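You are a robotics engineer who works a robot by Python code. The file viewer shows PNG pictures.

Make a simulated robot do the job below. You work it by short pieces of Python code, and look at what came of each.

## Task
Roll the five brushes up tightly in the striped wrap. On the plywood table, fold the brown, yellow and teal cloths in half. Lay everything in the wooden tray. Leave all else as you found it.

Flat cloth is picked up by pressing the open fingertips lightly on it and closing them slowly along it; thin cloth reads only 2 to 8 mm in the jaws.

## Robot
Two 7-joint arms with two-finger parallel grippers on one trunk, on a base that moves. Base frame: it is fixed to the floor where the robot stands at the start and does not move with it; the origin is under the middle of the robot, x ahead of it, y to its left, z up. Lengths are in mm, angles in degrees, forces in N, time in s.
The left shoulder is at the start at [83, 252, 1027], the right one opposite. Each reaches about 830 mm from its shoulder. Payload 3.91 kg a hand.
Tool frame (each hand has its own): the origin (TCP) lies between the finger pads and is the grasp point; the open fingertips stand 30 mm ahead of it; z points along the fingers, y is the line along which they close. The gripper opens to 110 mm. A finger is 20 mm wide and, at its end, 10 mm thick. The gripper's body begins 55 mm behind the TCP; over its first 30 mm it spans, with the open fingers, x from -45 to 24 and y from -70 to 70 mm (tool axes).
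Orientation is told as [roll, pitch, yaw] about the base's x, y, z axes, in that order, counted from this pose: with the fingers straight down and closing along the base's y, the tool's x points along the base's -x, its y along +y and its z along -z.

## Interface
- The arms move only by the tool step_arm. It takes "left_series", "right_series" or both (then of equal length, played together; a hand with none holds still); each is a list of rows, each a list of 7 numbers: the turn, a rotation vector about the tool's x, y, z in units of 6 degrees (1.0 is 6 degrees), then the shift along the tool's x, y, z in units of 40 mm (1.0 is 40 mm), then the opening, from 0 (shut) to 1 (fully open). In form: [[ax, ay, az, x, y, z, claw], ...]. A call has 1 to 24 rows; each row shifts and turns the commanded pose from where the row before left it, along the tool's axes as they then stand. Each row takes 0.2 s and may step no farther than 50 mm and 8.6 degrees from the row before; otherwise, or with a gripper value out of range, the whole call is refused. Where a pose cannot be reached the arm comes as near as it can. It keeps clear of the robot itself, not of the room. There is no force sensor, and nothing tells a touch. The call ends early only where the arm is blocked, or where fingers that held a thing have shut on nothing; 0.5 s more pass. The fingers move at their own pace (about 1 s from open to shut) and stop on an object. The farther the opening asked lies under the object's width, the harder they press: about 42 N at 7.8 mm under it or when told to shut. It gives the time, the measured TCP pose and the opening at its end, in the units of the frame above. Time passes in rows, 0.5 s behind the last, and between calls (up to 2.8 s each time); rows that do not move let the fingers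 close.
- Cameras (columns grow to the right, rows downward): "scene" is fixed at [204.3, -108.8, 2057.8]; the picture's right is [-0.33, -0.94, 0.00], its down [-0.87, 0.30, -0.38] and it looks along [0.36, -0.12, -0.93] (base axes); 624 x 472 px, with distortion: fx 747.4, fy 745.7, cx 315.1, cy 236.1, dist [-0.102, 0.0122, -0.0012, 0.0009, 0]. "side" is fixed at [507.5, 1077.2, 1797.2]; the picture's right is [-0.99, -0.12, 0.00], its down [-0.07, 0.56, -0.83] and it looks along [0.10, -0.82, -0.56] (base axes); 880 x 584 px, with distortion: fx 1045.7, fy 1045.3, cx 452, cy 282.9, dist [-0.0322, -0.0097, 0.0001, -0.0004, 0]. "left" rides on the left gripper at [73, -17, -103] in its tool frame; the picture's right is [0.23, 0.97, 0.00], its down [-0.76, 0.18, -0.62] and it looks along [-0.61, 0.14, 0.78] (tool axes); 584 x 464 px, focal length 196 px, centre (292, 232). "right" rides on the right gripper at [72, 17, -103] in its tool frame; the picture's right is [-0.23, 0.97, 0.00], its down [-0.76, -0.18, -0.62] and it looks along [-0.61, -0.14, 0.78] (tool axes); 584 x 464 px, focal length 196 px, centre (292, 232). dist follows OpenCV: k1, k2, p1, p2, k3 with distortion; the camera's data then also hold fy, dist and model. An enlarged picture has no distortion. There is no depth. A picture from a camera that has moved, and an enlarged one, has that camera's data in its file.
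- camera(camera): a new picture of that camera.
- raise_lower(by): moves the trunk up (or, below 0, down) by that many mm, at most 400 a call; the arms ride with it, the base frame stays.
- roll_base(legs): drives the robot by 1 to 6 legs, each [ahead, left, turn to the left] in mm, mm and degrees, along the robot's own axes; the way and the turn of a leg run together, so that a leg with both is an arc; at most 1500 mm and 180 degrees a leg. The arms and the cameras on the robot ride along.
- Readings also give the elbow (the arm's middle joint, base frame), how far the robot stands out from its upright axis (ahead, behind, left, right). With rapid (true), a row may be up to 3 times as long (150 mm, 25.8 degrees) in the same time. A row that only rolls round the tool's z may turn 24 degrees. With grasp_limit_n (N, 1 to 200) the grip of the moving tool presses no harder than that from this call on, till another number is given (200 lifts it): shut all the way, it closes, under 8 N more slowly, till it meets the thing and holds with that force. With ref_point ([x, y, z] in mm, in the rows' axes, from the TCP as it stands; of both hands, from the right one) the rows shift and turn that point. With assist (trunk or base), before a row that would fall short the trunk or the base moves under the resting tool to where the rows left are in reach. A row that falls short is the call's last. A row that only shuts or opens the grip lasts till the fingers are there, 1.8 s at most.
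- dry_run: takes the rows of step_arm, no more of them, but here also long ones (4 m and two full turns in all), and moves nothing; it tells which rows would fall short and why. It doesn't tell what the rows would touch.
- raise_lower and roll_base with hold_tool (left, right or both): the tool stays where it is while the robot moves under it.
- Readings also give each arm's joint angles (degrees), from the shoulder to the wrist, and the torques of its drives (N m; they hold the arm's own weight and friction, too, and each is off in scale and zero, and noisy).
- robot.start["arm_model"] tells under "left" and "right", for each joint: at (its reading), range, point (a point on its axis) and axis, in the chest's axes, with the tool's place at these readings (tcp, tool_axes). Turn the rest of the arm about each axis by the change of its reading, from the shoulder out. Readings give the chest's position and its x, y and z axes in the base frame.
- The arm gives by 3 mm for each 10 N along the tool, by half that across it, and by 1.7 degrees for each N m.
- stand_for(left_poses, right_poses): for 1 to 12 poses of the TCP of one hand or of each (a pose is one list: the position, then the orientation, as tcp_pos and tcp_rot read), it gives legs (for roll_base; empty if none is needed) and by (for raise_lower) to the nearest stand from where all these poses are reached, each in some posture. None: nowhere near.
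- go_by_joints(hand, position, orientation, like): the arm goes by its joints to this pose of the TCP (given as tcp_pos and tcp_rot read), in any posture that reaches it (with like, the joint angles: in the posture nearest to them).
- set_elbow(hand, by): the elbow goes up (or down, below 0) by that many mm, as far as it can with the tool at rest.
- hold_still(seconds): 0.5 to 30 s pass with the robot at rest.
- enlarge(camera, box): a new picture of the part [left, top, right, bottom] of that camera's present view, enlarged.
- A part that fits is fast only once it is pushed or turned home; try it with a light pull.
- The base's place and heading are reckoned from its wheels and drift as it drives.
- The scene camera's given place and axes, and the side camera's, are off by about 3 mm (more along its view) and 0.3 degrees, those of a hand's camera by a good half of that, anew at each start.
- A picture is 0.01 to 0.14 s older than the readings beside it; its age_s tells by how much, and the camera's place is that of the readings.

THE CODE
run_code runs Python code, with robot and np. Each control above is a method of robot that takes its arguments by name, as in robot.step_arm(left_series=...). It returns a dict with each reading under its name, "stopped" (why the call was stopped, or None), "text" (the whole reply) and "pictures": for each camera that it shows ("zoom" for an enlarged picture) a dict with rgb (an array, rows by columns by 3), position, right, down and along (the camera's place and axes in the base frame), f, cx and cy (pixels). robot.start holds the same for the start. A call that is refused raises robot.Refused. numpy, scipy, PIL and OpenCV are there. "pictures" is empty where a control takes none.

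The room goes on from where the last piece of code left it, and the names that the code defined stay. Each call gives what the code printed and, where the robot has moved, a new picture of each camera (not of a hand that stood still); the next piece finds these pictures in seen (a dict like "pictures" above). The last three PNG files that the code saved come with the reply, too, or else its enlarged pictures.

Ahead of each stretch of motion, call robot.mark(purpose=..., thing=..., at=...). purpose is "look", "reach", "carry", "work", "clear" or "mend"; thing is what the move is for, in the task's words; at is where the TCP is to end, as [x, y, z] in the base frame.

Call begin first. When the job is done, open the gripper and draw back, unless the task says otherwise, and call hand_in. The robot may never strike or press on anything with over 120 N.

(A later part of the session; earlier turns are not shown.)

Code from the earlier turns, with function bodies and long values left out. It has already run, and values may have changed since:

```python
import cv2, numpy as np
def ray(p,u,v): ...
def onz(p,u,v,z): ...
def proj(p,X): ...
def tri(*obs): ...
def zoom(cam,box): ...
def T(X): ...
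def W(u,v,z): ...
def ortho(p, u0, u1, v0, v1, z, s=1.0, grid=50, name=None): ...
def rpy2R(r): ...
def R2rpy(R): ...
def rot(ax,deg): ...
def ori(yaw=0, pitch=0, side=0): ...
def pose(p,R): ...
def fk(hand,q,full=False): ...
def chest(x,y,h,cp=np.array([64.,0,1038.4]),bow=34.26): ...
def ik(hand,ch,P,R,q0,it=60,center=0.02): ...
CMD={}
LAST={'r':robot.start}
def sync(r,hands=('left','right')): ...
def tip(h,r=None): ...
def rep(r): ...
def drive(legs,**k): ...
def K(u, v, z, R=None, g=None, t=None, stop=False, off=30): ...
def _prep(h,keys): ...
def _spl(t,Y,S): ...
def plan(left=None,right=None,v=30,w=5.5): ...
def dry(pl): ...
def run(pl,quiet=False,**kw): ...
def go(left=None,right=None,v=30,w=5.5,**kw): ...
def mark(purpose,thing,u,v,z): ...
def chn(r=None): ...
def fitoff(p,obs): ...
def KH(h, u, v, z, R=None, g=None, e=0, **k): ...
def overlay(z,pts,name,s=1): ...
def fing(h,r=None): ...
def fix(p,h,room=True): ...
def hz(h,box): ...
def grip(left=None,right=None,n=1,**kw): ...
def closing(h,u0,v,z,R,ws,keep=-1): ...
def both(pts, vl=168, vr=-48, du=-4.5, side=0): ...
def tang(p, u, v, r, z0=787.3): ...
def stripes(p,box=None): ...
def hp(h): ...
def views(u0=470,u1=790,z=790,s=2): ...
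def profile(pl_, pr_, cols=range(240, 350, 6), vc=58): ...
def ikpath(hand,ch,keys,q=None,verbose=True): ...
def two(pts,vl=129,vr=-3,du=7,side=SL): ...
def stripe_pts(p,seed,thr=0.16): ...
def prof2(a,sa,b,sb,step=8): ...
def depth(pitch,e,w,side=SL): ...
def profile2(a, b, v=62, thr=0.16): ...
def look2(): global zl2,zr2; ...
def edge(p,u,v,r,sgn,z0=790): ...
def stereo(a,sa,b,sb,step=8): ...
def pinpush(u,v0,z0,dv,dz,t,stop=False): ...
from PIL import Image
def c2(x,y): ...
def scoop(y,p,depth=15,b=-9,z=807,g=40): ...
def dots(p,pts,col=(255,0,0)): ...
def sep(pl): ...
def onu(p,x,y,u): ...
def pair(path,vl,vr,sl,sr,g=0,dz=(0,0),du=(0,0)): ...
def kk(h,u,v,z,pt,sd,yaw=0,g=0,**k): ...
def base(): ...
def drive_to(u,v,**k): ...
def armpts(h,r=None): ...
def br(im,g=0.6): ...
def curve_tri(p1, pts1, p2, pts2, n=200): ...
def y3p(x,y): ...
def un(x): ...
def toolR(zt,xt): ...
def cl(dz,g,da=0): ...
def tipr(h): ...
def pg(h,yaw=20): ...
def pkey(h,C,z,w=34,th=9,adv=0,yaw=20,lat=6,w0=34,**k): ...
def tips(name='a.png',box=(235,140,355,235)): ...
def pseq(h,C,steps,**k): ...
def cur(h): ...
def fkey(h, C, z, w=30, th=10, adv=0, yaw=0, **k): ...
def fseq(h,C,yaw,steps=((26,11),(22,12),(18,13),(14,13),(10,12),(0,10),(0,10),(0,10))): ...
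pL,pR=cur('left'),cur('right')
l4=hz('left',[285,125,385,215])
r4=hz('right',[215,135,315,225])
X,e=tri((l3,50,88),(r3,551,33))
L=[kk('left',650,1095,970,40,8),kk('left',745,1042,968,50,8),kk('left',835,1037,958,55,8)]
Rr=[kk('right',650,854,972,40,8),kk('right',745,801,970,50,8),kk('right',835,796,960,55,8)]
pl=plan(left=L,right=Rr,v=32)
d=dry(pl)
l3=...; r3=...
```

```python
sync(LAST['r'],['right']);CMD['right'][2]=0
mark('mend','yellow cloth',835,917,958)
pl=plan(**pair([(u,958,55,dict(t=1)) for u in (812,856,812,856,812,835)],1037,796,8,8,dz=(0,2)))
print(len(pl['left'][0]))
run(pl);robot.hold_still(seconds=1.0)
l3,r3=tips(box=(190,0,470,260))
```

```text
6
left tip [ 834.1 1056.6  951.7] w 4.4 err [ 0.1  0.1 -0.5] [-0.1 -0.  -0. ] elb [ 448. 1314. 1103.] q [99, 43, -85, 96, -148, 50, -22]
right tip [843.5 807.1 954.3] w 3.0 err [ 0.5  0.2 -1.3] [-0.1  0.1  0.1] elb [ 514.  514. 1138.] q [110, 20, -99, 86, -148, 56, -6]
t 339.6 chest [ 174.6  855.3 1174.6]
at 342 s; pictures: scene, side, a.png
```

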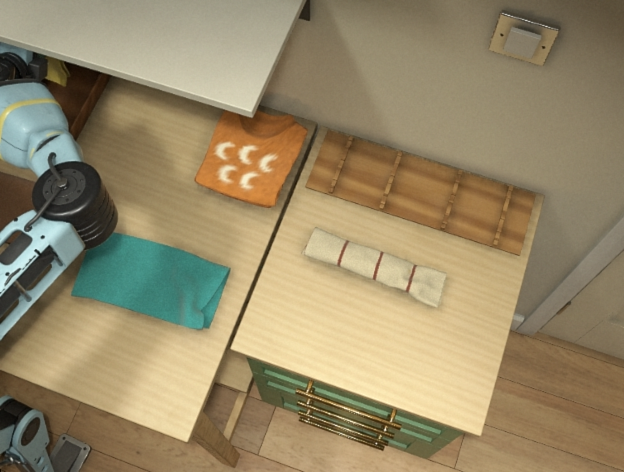

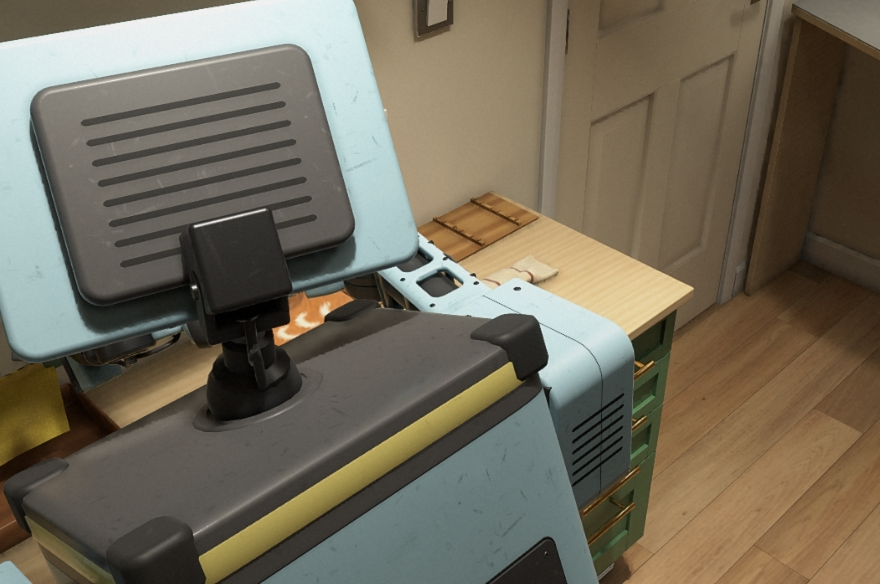

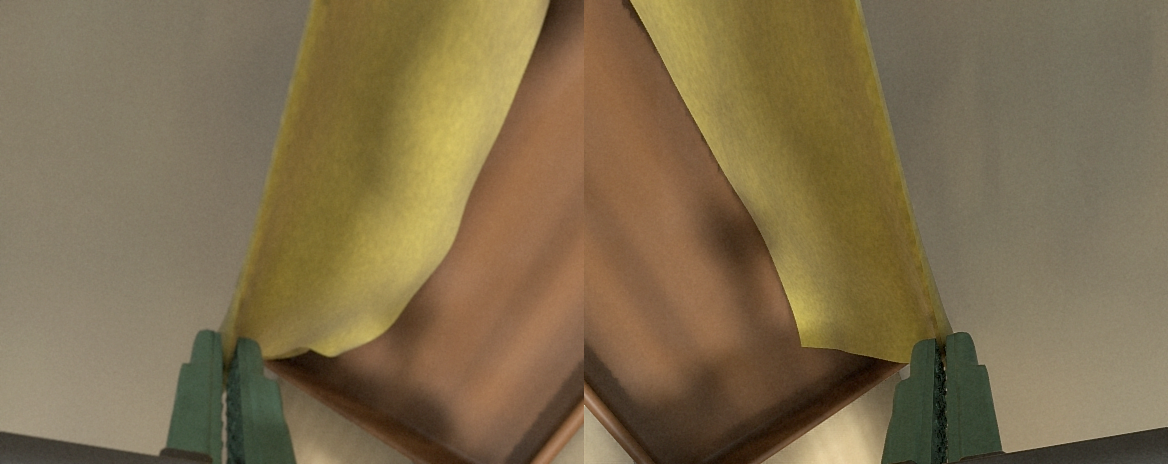

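```python
l4=hz('left',[295,130,425,230]);s4=zoom('side',[0,350,120,470]);c4=zoom('scene',[20,40,110,110])
Image.fromarray(br(l4['rgb'],.7)).resize((1168,928),Image.BICUBIC).save('a.png');Image.fromarray(br(s4['rgb'],.6)).save('b.png');Image.fromarray(br(c4['rgb'],.7)).save('c.png')
X,e=tri((r3,217,347),(seen['side'],70,429));print(T(X),e)
for u in (830,850): print([onu(l3,x,y,u).round() for x,y in ((268,358),(308,350),(332,356),(385,333),(452,248),(470,190),(548,5))])
```

```text
[842.9 789.8 827.4] [3.5, 3.5]
[array([ 830., 1037.,  935.]), array([ 830., 1034.,  908.]), array([ 830., 1039.,  885.]), array([ 830., 1026.,  839.]), array([830., 973., 807.]), array([830., 946., 820.]), array([830., 882., 832.])]
[array([ 850., 1047.,  912.]), array([ 850., 1044.,  879.]), array([ 850., 1049.,  852.]), array([ 850., 1034.,  797.]), array([850., 971., 759.]), array([850., 939., 775.]), array([850., 862., 789.])]
at 342 s; pictures: a.png, b.png, c.png
```

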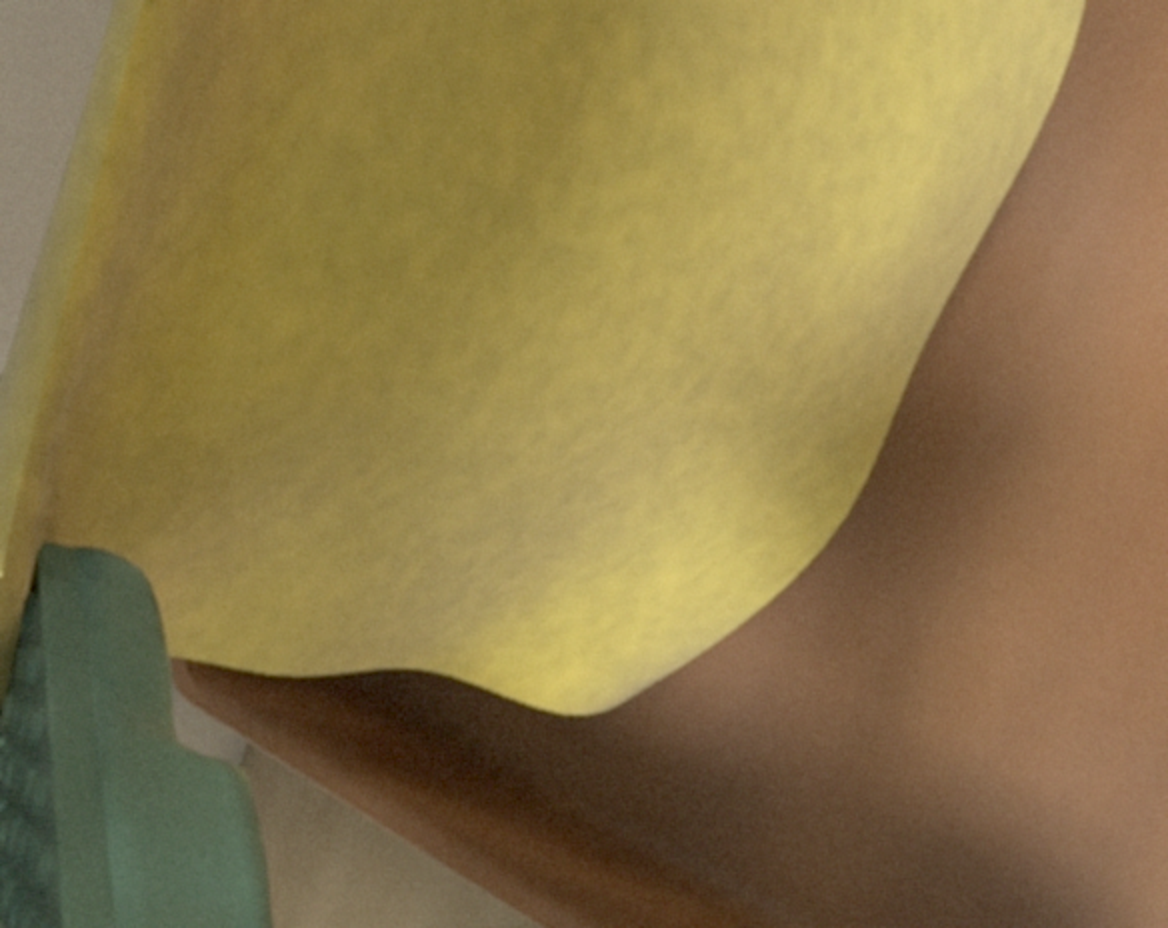

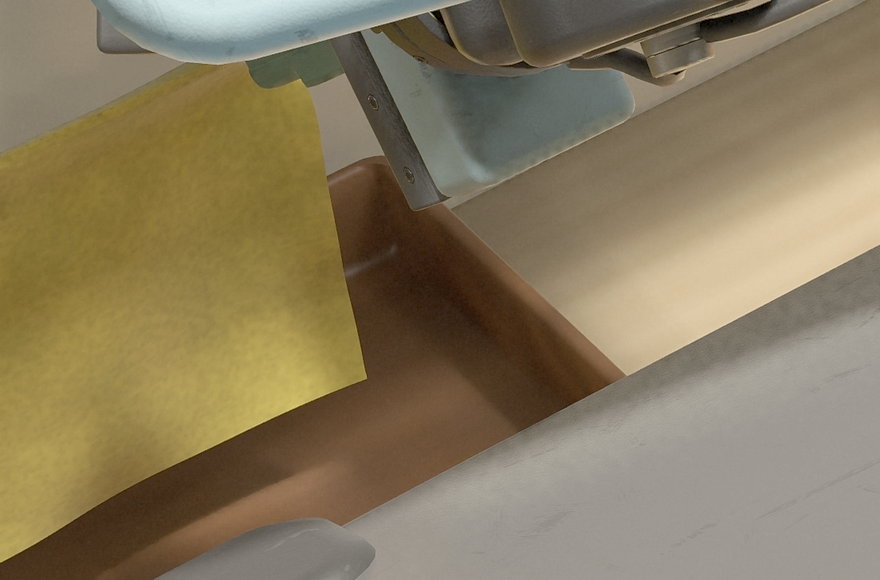

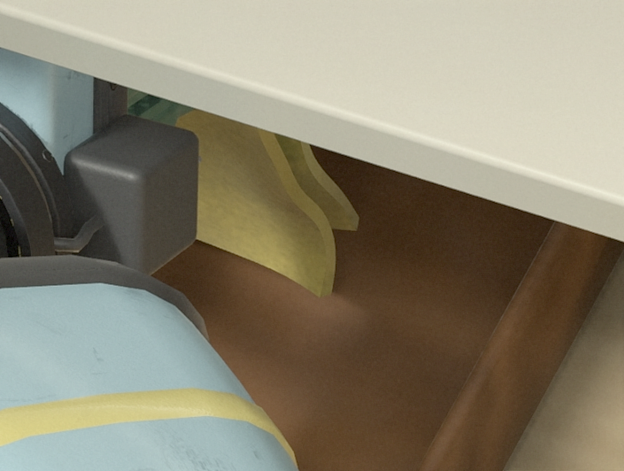

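```python
pl=plan(**pair([(765,964,52),(700,958,45),(698,926,43),(750,908,47),(805,912,52),(848,934,55),(862,946,55,dict(t=2))],1037,796,8,8,dz=(0,3)),v=22)
d=dry(pl)
if 'every row' in d['text']:
    mark('mend','yellow cloth',862,917,946);run(pl)
    l3,r3=tips(box=(190,0,470,260))
```

```text
dry 17 rows: every row is in reach
left tip [ 860.4 1057.1  939.9] w 4.4 err [-0.5  0.6 -0.1] [ 0.1  0.3 -0.1] elb [ 460. 1298. 1103.] q [99, 40, -87, 88, -146, 46, -24]
right tip [869.4 806.8 943.8] w 3.0 err [-0.5  0.  -0.8] [-0.1  0.2  0. ] elb [ 516.  529. 1130.] q [108, 18, -98, 77, -148, 52, -9]
t 346.4 chest [ 174.1  855.2 1176.4]
at 347 s; pictures: scene, right, left, side, a.png
```

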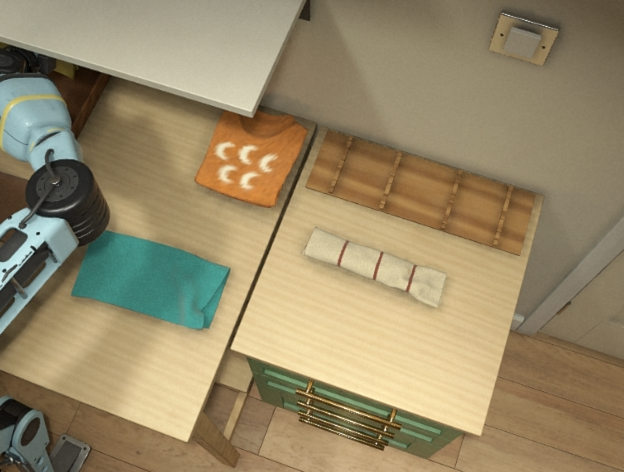

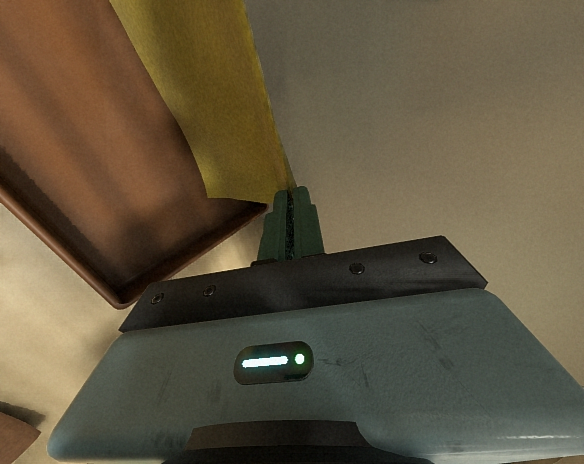

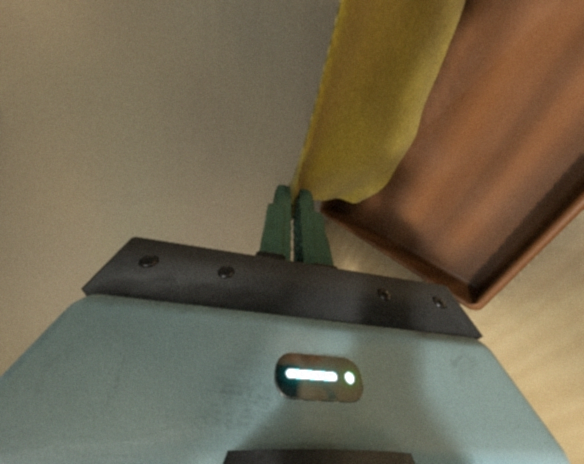

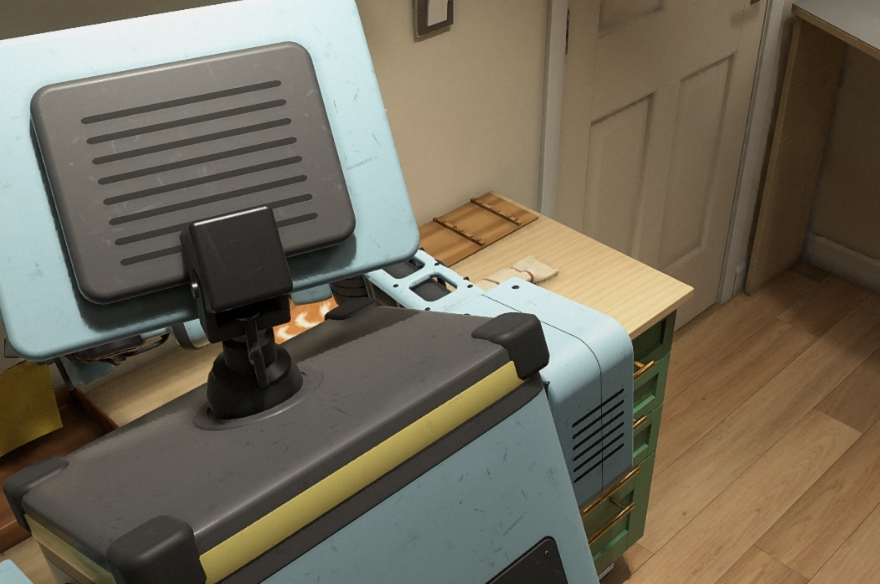

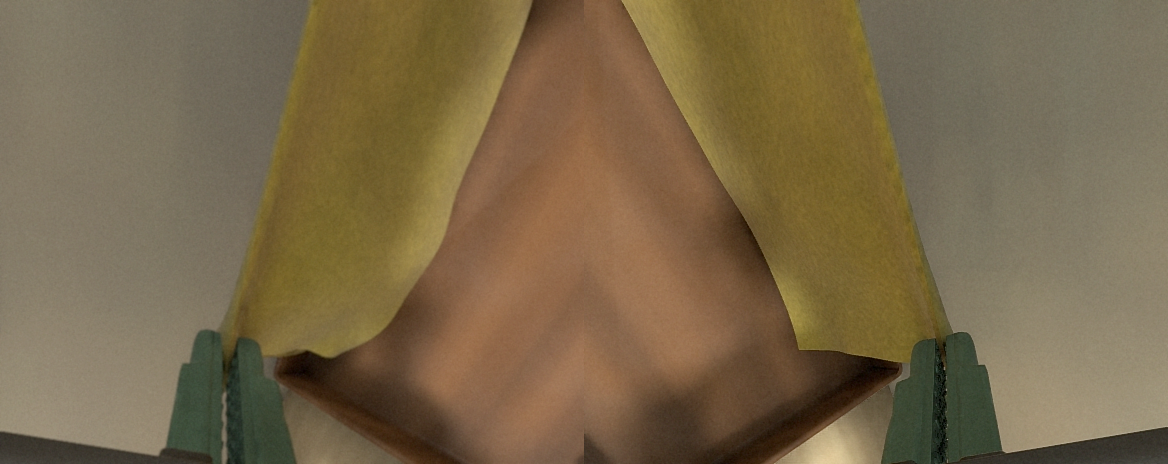

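```python
def laytray(zf,vc,sep_,dz=(0,3),u0=906,u1=803,first=True):
    z=zf-793
    path=([(u0-6,933+z,55)] if first else [])+[(u0,924+z,55),(u0-20,914+z,54),(u0-46,892+z,50),(u1+27,856+z,44),(u1,812+z,38)]
    return plan(**pair(path,vc+sep_/2,vc-sep_/2,8,8,dz=dz),v=18)
pl=laytray(793,908,241);d=dry(pl)
if 'every row' in d['text']:
    mark('carry','yellow cloth',803,908,812);run(pl)
    l3,r3=tips(box=(150,0,430,260))
```

```text
dry 12 rows: every row is in reach
left tip [ 801.5 1048.2  806.2] w 4.4 err [-0.5  0.3 -0. ] [-0.1 -0.   0. ] elb [ 457. 1286. 1065.] q [92, 38, -91, 85, -137, 47, -27]
right tip [811.1 797.8 811.5] w 3.0 err [-0.  -0.6  0.7] [ 0.1 -0.4  0.1] elb [ 508.  530. 1087.] q [100, 18, -103, 75, -137, 49, -12]
t 350.1 chest [ 174.1  855.1 1175.9]
at 350 s; pictures: scene, right, left, side, a.png
```

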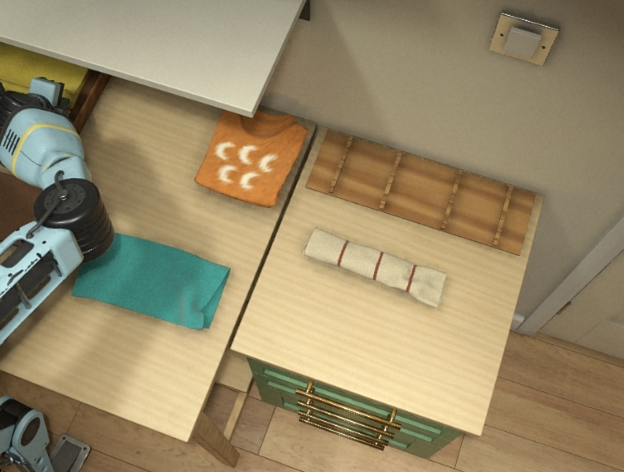

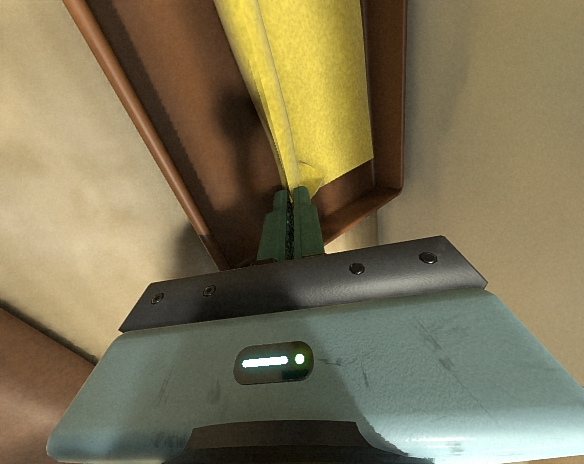

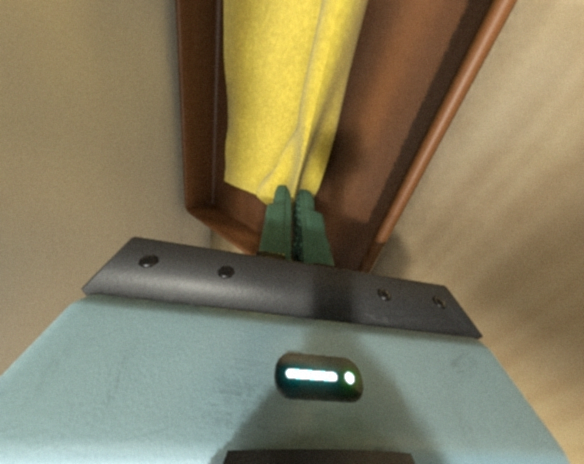

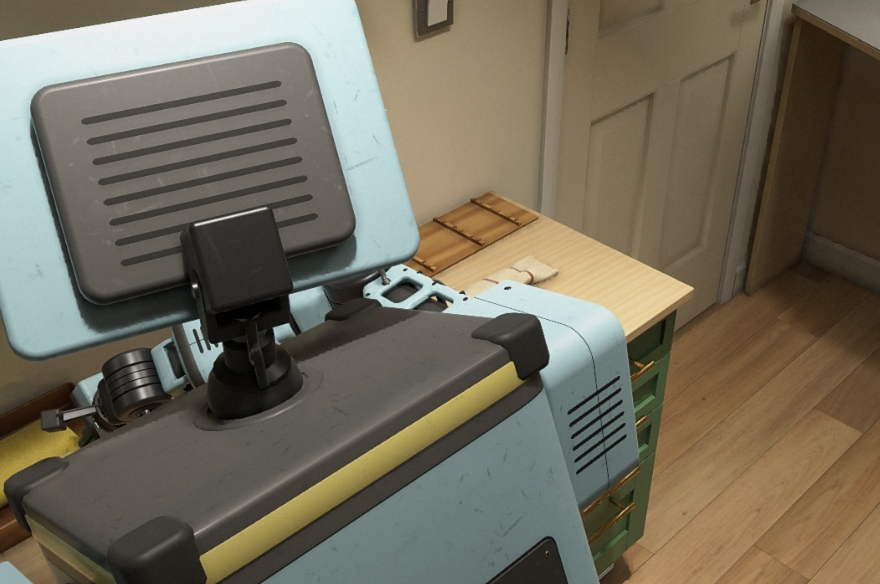

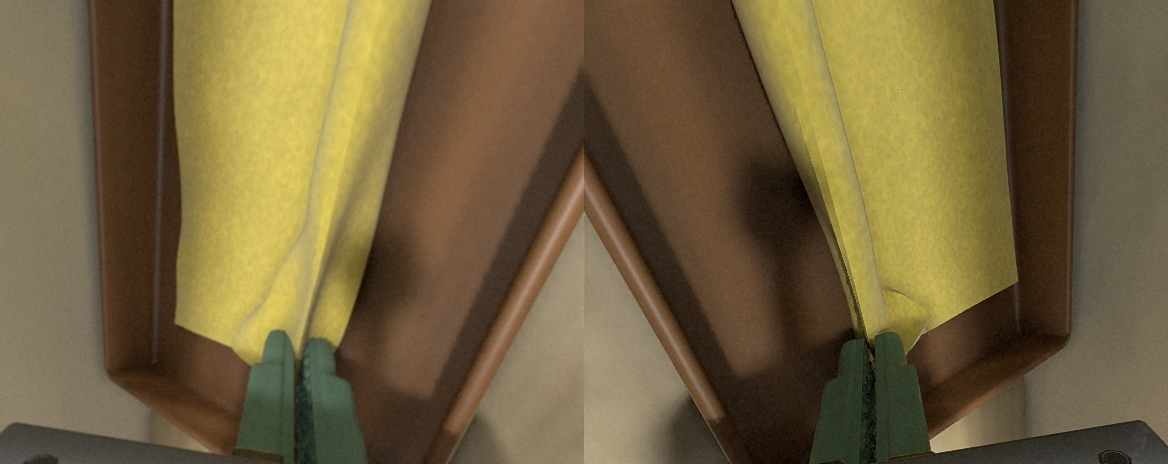

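```python
print('L far',[T(onz(l3,x,y,800)).round() for x,y in ((175,322),(182,200),(172,20))],'near',[T(onz(l3,x,y,798)).round() for x,y in ((345,335),(380,215),(428,10))],'floor',[T(onz(l3,x,y,793)).round() for x,y in ((155,362),(162,100))])
print('R far',[T(onz(r3,x,y,800)).round() for x,y in ((433,280),(420,150),(410,10))],'near',[T(onz(r3,x,y,798)).round() for x,y in ((268,335),(240,215),(150,10))],'floor',[T(onz(r3,x,y,793)).round() for x,y in ((434,330),(425,100))])
l4=hz('left',[215,110,365,230]);r4=hz('right',[235,110,385,230]);Image.fromarray(br(np.hstack([l4['rgb'],r4['rgb']]),1)).save('a.png')
c4=zoom('scene',[0,40,120,130]);s4=zoom('side',[0,385,130,500]);Image.fromarray(br(c4['rgb'],.8)).save('b.png');Image.fromarray(br(s4['rgb'],.7)).save('c.png')
```

```text
L far [array([ 896., 1049.,  800.]), array([896., 985., 800.]), array([910., 920., 800.])] near [array([ 789., 1016.,  798.]), array([790., 971., 798.]), array([794., 918., 798.])] floor [array([ 924., 1088.,  793.]), array([925., 945., 793.])]
R far [array([926., 784., 800.]), array([918., 851., 800.]), array([915., 902., 800.])] near [array([805., 795., 798.]), array([807., 843., 798.]), array([795., 900., 798.])] floor [array([937., 748., 793.]), array([934., 873., 793.])]
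at 350 s; pictures: a.png, b.png, c.png
```

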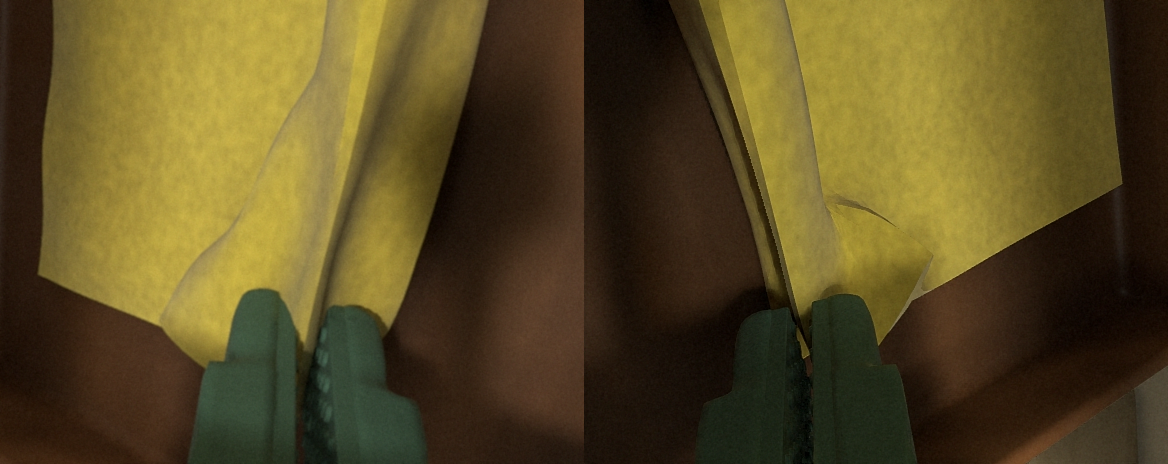

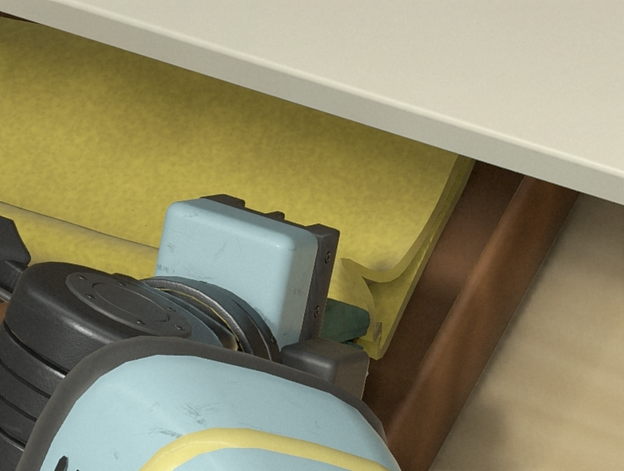

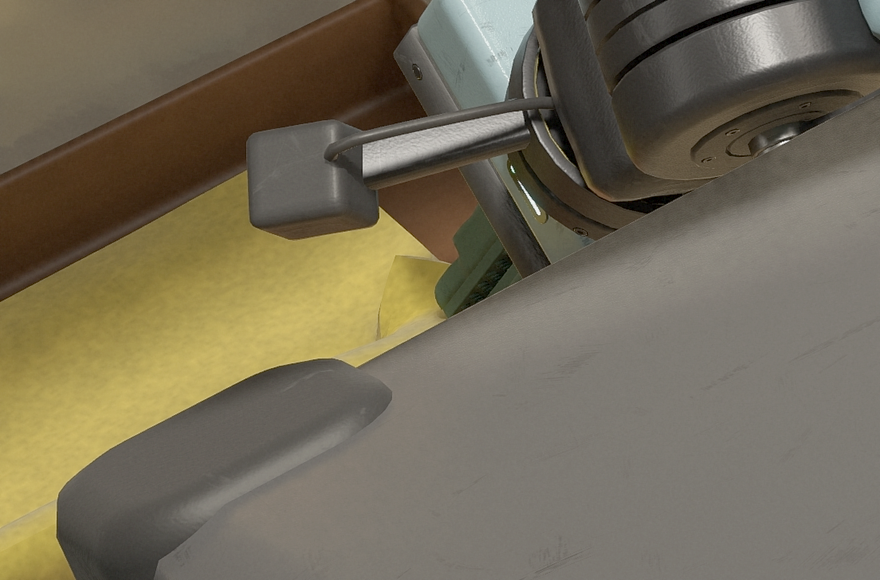

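```python
print('L rim top',[T(onz(l3,x,y,825)).round() for x,y in ((455,410),(520,285),(575,190))],'inner',[T(onz(l3,x,y,825)).round() for x,y in ((447,408),(512,280),(570,178))])
print('R rim top',[T(onz(r3,x,y,825)).round() for x,y in ((125,415),(60,290),(8,190))],'inner',[T(onz(r3,x,y,825)).round() for x,y in ((135,410),(70,285),(15,180))])
print('far rim',[T(onz(l3,x,y,825)).round() for x,y in ((108,360),(98,100))],[T(onz(r3,x,y,825)).round() for x,y in ((484,330),(490,100))])
```

```text
L rim top [array([ 735., 1016.,  825.]), array([735., 979., 825.]), array([734., 959., 825.])] inner [array([ 737., 1017.,  825.]), array([737., 979., 825.]), array([736., 957., 825.])]
R rim top [array([734., 799., 825.]), array([735., 837., 825.]), array([735., 859., 825.])] inner [array([737., 799., 825.]), array([737., 837., 825.]), array([737., 860., 825.])]
far rim [array([ 925., 1081.,  825.]), array([925., 955., 825.])] [array([941., 750., 825.]), array([936., 863., 825.])]
at 350 s; pictures: none, as the robot has not moved
```

```python
pl=plan(**pair([(788,832,35),(764,831,31)],908+120.5,908-120.5,8,8,dz=(0,2)),v=12)
run(pl);l3,r3=tips(box=(150,0,430,260))
print('L far',[T(onz(l3,x,y,800)).round() for x,y in ((175,322),)])
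c4=zoom('scene',[0,40,120,140]);Image.fromarray(br(c4['rgb'],.8)).save('b.png')
```

```text
left tip [ 762.9 1048.   825.3] w 4.4 err [-0.1 -0.1  0.1] [0.2 0.  0.1] elb [ 450. 1302. 1082.] q [95, 41, -91, 93, -129, 55, -28]
right tip [771.7 798.3 828.1] w 3.0 err [-0.4  0.1 -0.7] [-0.2 -0.3  0. ] elb [ 508.  514. 1103.] q [103, 20, -102, 83, -128, 56, -14]
t 351.4 chest [ 174.4  855.2 1176. ]
L far [array([ 863., 1052.,  800.])]
at 352 s; pictures: scene, right, left, side, a.png, b.png
```

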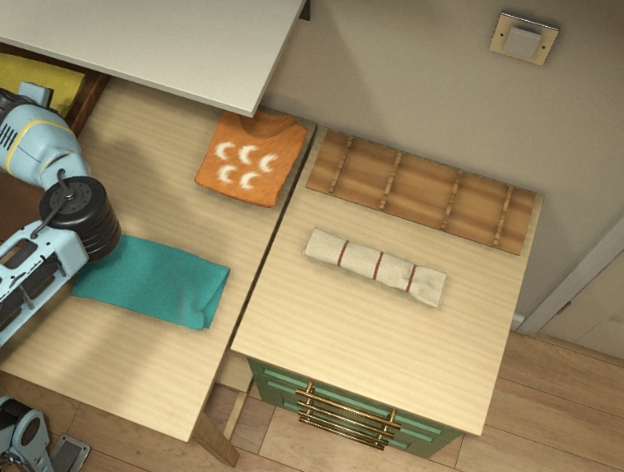

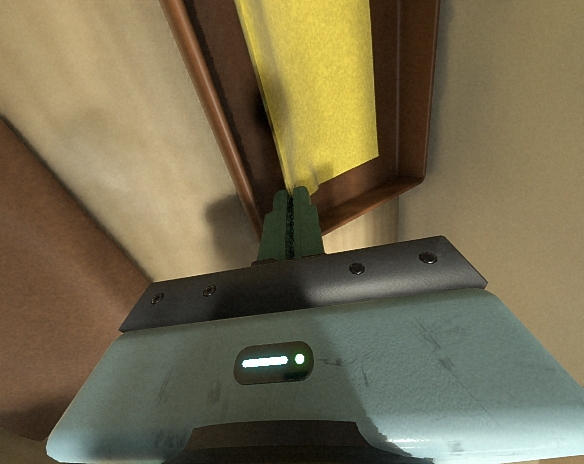

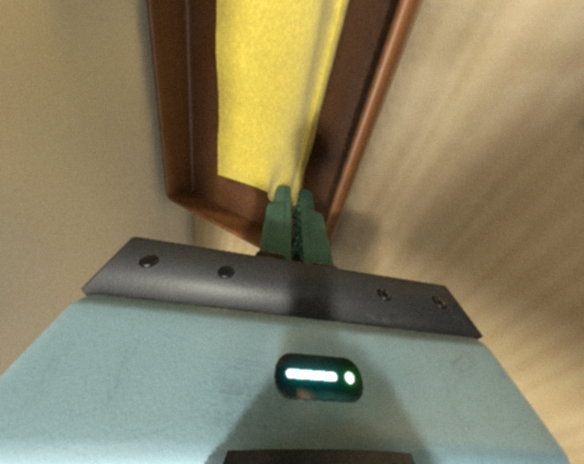

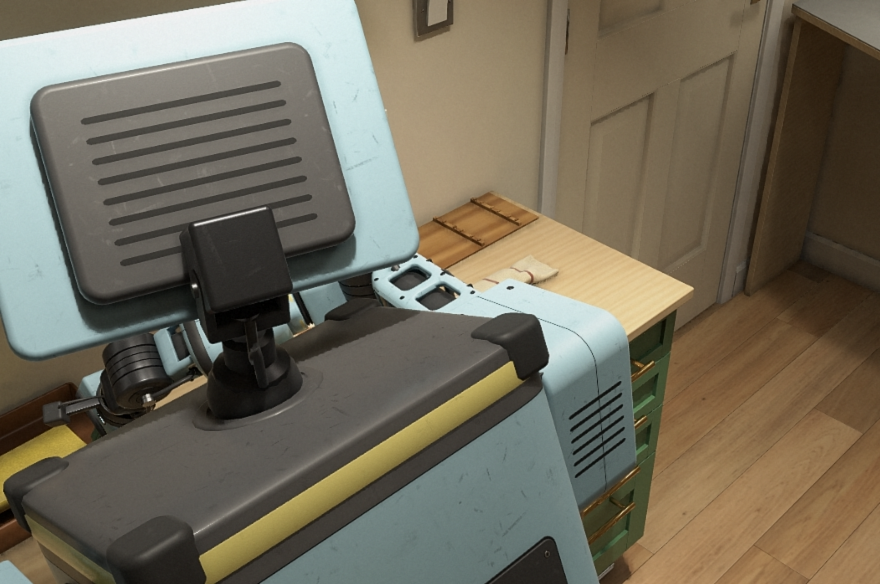

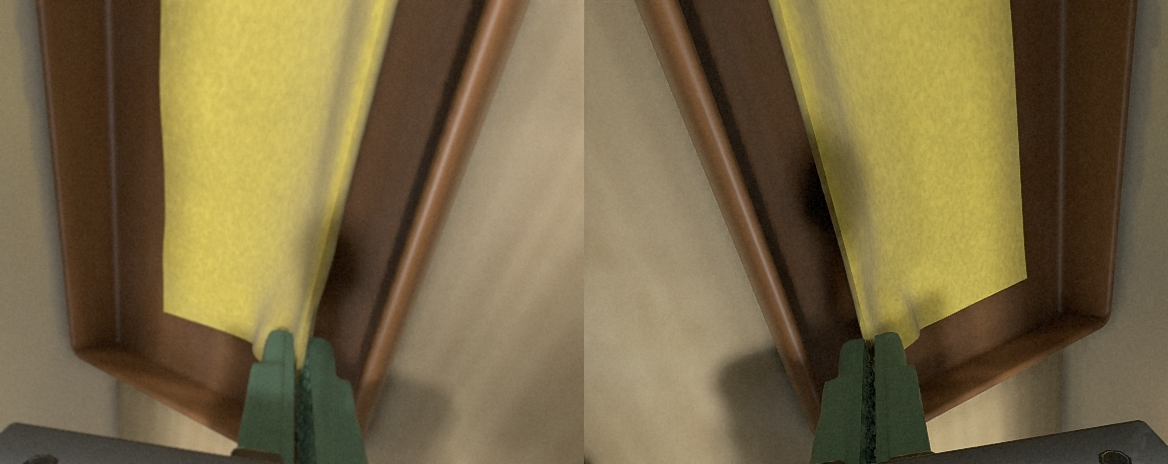

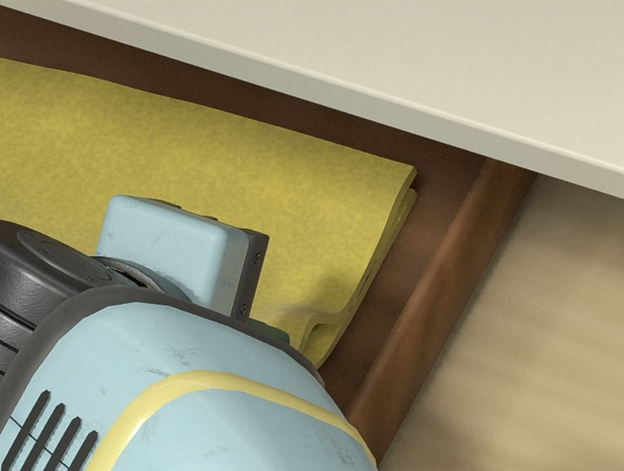

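```python
pl=plan(**pair([(764,830,31,dict(g=15,t=2,stop=True)),(752,850,30,dict(g=20,t=2,w=3)),(735,895,28,dict(g=30,w=8))],908+120.5,908-120.5,8,8,dz=(0,2)),v=20)
mark('clear','yellow cloth',735,908,895)
run(pl)
lz=hz('left',[130,0,400,240]);rz=hz('right',[184,0,454,240])
Image.fromarray(br(np.hstack([ortho(lz,720,950,890,1100,800,2.5),ortho(rz,720,950,730,930,800,2.5)]),.8)).save('b.png')
Image.fromarray(br(np.hstack([lz['rgb'],rz['rgb']]),.9)).save('a.png')
c4=zoom('scene',[0,40,120,140]);Image.fromarray(br(c4['rgb'],.8)).save('c.png')
```

```text
left tip [ 733.2 1056.6  888.8] w 29.9 err [-0.9  0.5 -0.4] [ 0.  -0.2  0.3] elb [ 440. 1327. 1118.] q [102, 46, -90, 103, -121, 63, -28]
right tip [742.2 789.5 892. ] w 29.9 err [-0.9 -0.8 -0.7] [-0.  -0.2 -0.2] elb [ 505.  487. 1143.] q [110, 25, -99, 94, -120, 64, -14]
t 354.0 chest [ 174.4  855.1 1176.5]
at 354 s; pictures: scene, right, left, side, b.png, a.png, c.png
```

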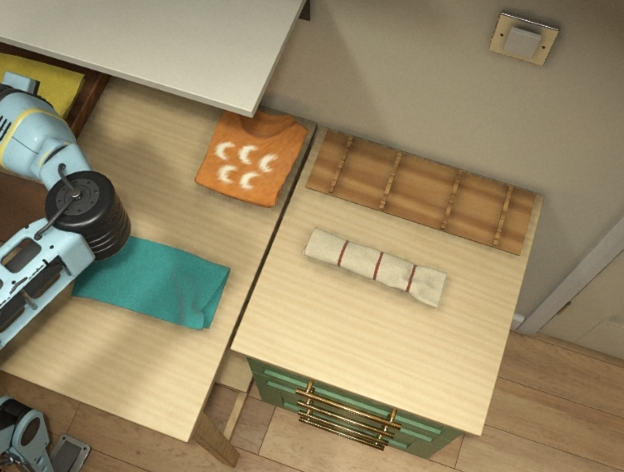

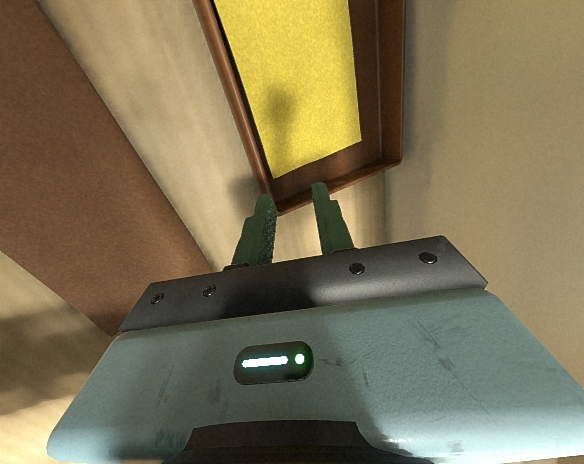

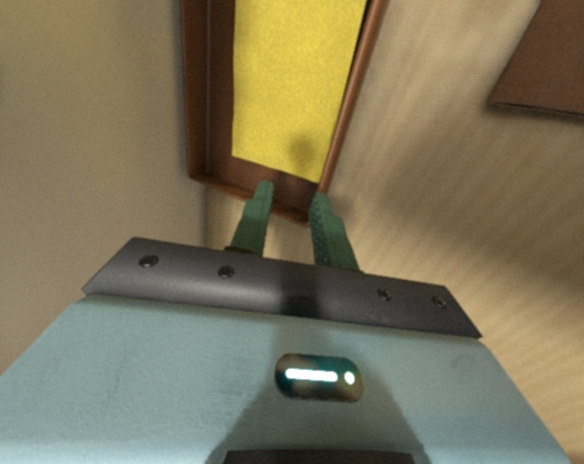

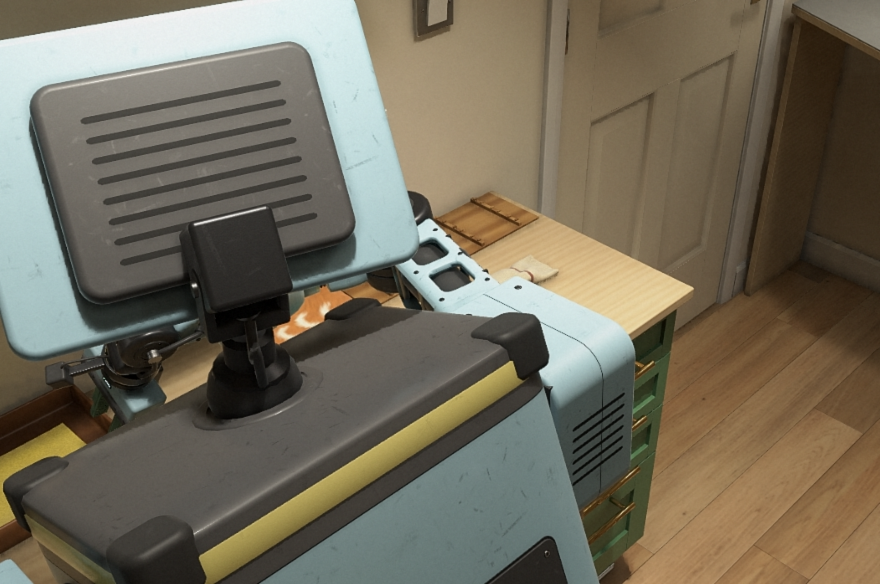

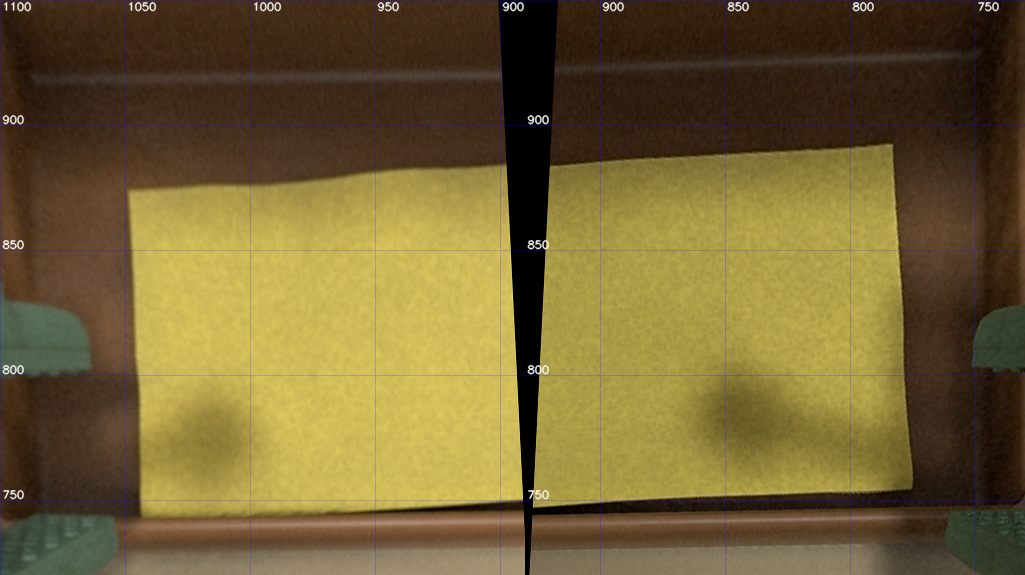

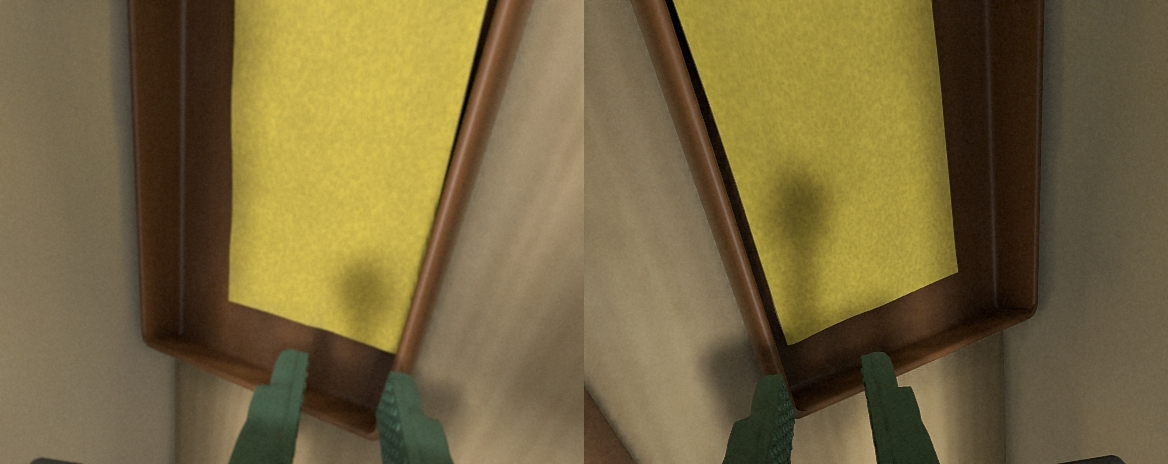

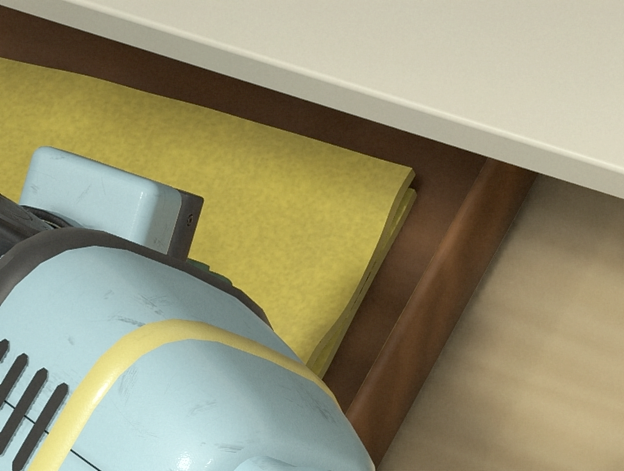

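```python
l5=hz('left',[205,120,275,180]);r5=hz('right',[325,110,395,170])
Image.fromarray(br(np.hstack([l5['rgb'],r5['rgb']]),.6)).save('a.png')
def corner(p,x,y,w=7):
    g=p['rgb'][:,:,1].astype(np.float32);c=cv2.cornerSubPix(cv2.GaussianBlur(g,(0,0),1),np.array([[[x,y]]],np.float32),(w,w),(-1,-1),(3,40,.01));return c[0,0]
a,b=corner(l3,164,311),corner(lz,229,300);print(a,b);X,e=tri((l3,*a),(lz,*b));print(T(X),e)
a,b=corner(r3,442,278),corner(rz,373,272);print(a,b);X,e=tri((r3,*a),(rz,*b));print(T(X),e)
X,e=tri((r3,*a),(c4,413,167));print(T(X),e)
```

```text
[163.  310.9] [228.1 300.1]
[ 873.  1048.4  800.5] [0.1, 0.1]
[442.7 277.5] [373.9 271.2]
[888.1 784.5 805. ] [0.3, 0.3]
[891.  781.8 799.1] [3.2, 3.2]
at 354 s; pictures: a.png
```

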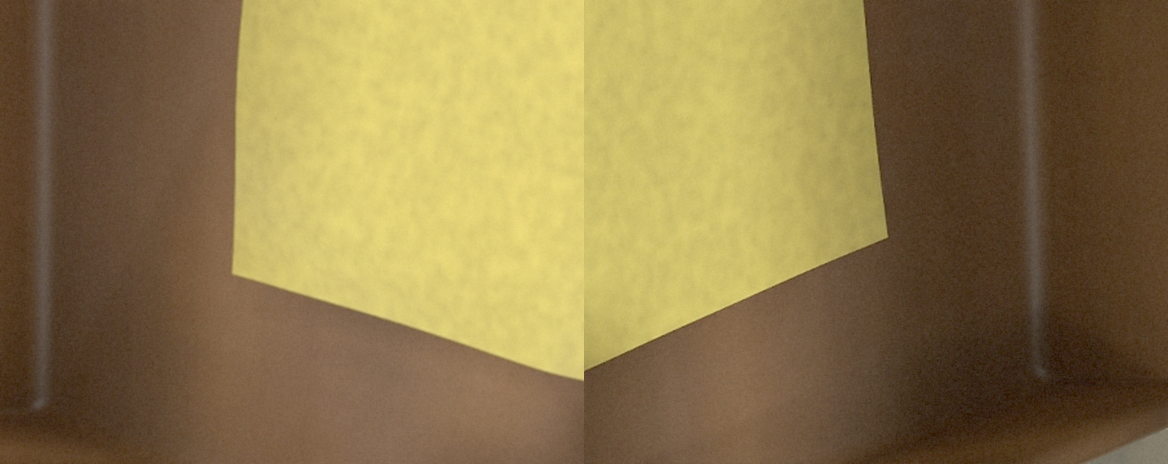

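```python
pl=plan(left=[KH('left',775,1125,885,ori(90,28,52),30)],w=7);d=dry(pl)
if 'every row' in d['text']:
    mark('look','yellow cloth',775,1125,885);run(pl);print(armpts('left'))
    l=hp('left');x,y=np.ravel(proj(l,W(865,1048,798)));print(x,y)
    l5=hz('left',[int(x-45),int(y-45),int(x+65),int(y+40)]);Image.fromarray(br(l5['rgb'],.7)).resize((1168,928),Image.BICUBIC).save('a.png')
```

```text
dry 8 rows: every row is in reach
left tip [ 773.5 1144.2  879.3] w 29.9 err [-0.5 -0.2  0.1] [-0.1  0.  -0. ] elb [ 407. 1337. 1056.] q [83, 48, -66, 60, -50, 61, -116]
right tip [742.2 789.6 892.2] w 29.9 err [-0.9 -0.6 -0.5] [-0.  -0.2 -0.2] elb [ 505.  488. 1143.] q [110, 25, -99, 94, -120, 64, -14]
t 356.0 chest [ 174.3  855.1 1176.5]
[[193.0, 1037.0, 1169.0], [193.0, 1107.0, 1169.0], [250.0, 1182.0, 1135.0], [407.0, 1338.0, 1056.0], [506.0, 1351.0, 1032.0], [710.0, 1318.0, 999.0], [726.0, 1275.0, 969.0]]
257.6609043795965 175.60451147590595
at 356 s; pictures: scene, left, side, a.png
```

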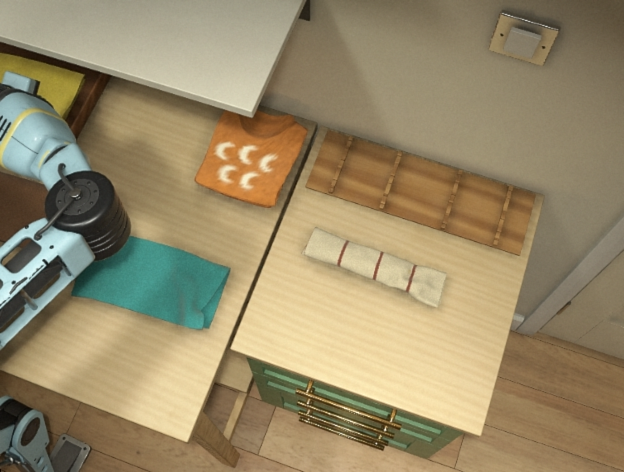

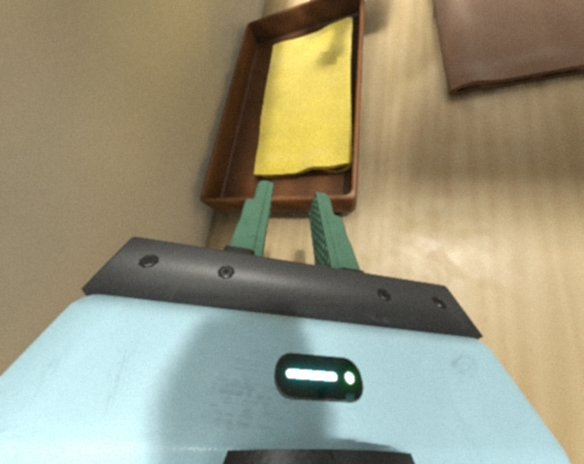

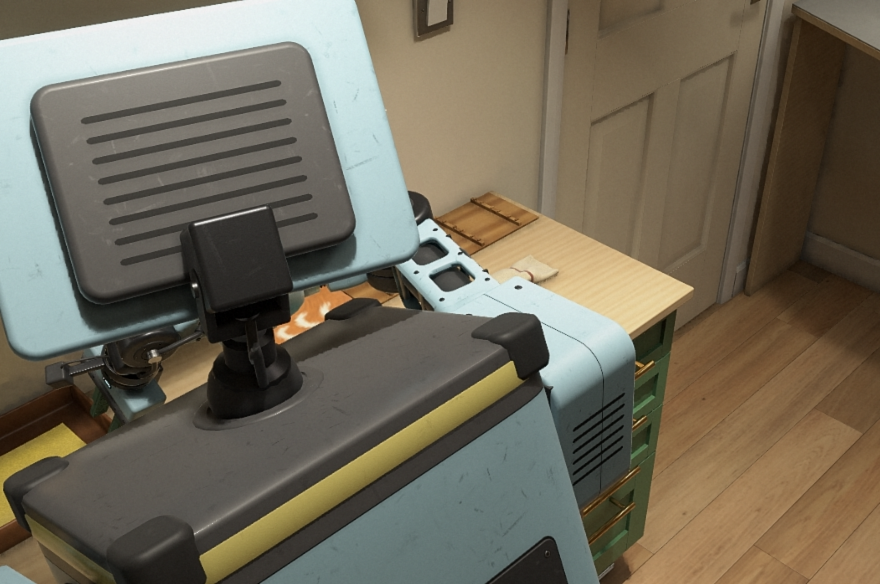

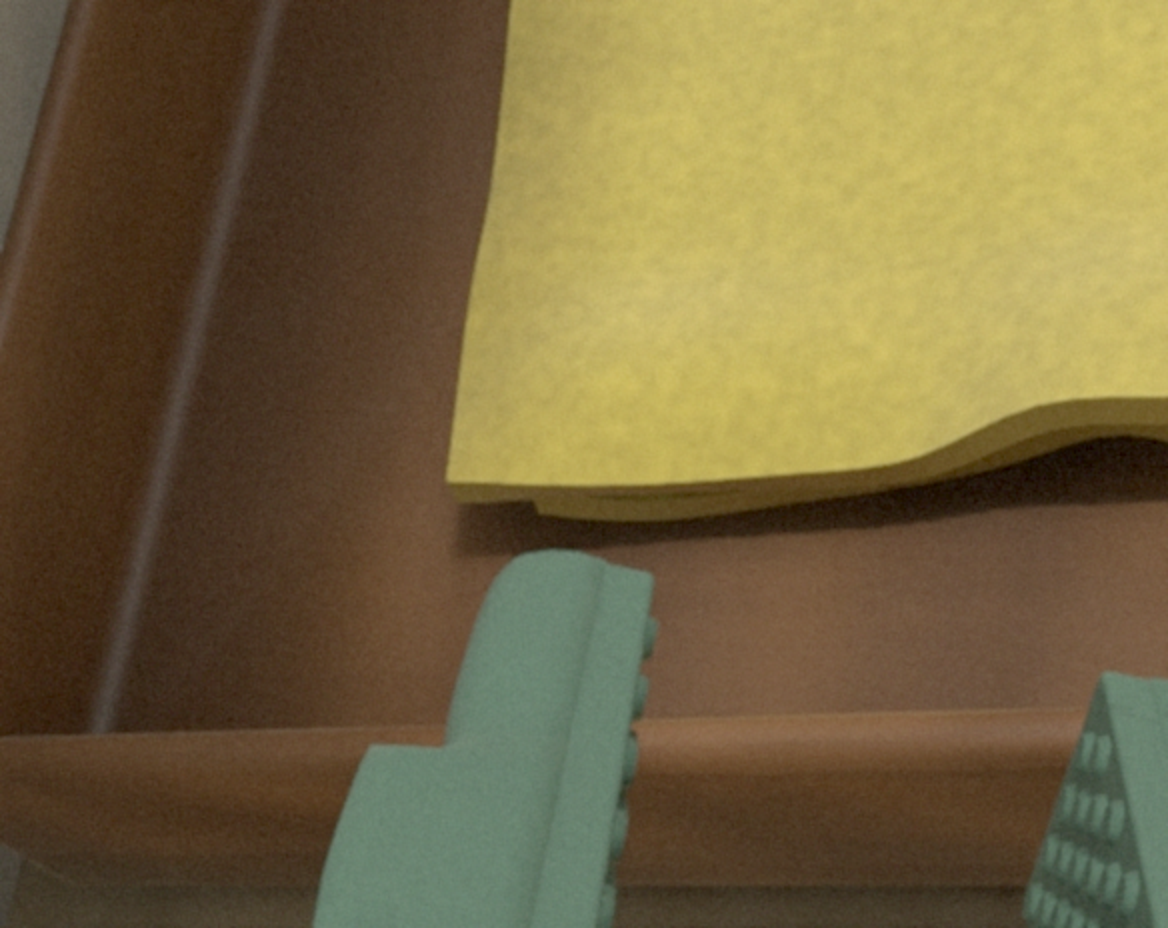

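```python
l6=hz('left',[240,120,380,215]);Image.fromarray(br(l6['rgb'],.7)).save('c.png')
FL=(630,919);FR=(647,679)
L=[kk('left',690,1010,890,12,22,2,30),fkey('left',FL,840,yaw=4)]
Rr=[kk('right',685,725,880,8,5,2,30),fkey('right',FR,842,yaw=4)]
pl=plan(left=L,right=Rr,w=6.5);d=dry(pl)
if 'every row' in d['text']:
    mark('reach','brown cloth',628,800,790);run(pl)
    lz=hz('left',[190,0,460,240]);rz=hz('right',[124,0,394,240])
    Image.fromarray(br(np.hstack([ortho(lz,480,680,800,960,794,2.5,grid=20),ortho(rz,480,680,640,800,796,2.5,grid=20)]),.7)).save('b.png')
```

```text
dry 11 rows: every row is in reach
left tip [618.5 938.5 834.5] w 29.9 err [ 0.5 -0.1  0.3] [0.1 0.  0.1] elb [ 509. 1204. 1116.] q [105, 22, -98, 87, -88, 82, -21]
right tip [643.8 689.6 836.9] w 29.9 err [-0.2 -0.3 -0.7] [ 0.1 -0.1 -0. ] elb [ 491.  460. 1126.] q [107, 30, -99, 86, -87, 83, -39]
t 358.6 chest [ 174.4  855.4 1175.6]
at 359 s; pictures: scene, right, left, side, c.png, b.png
```

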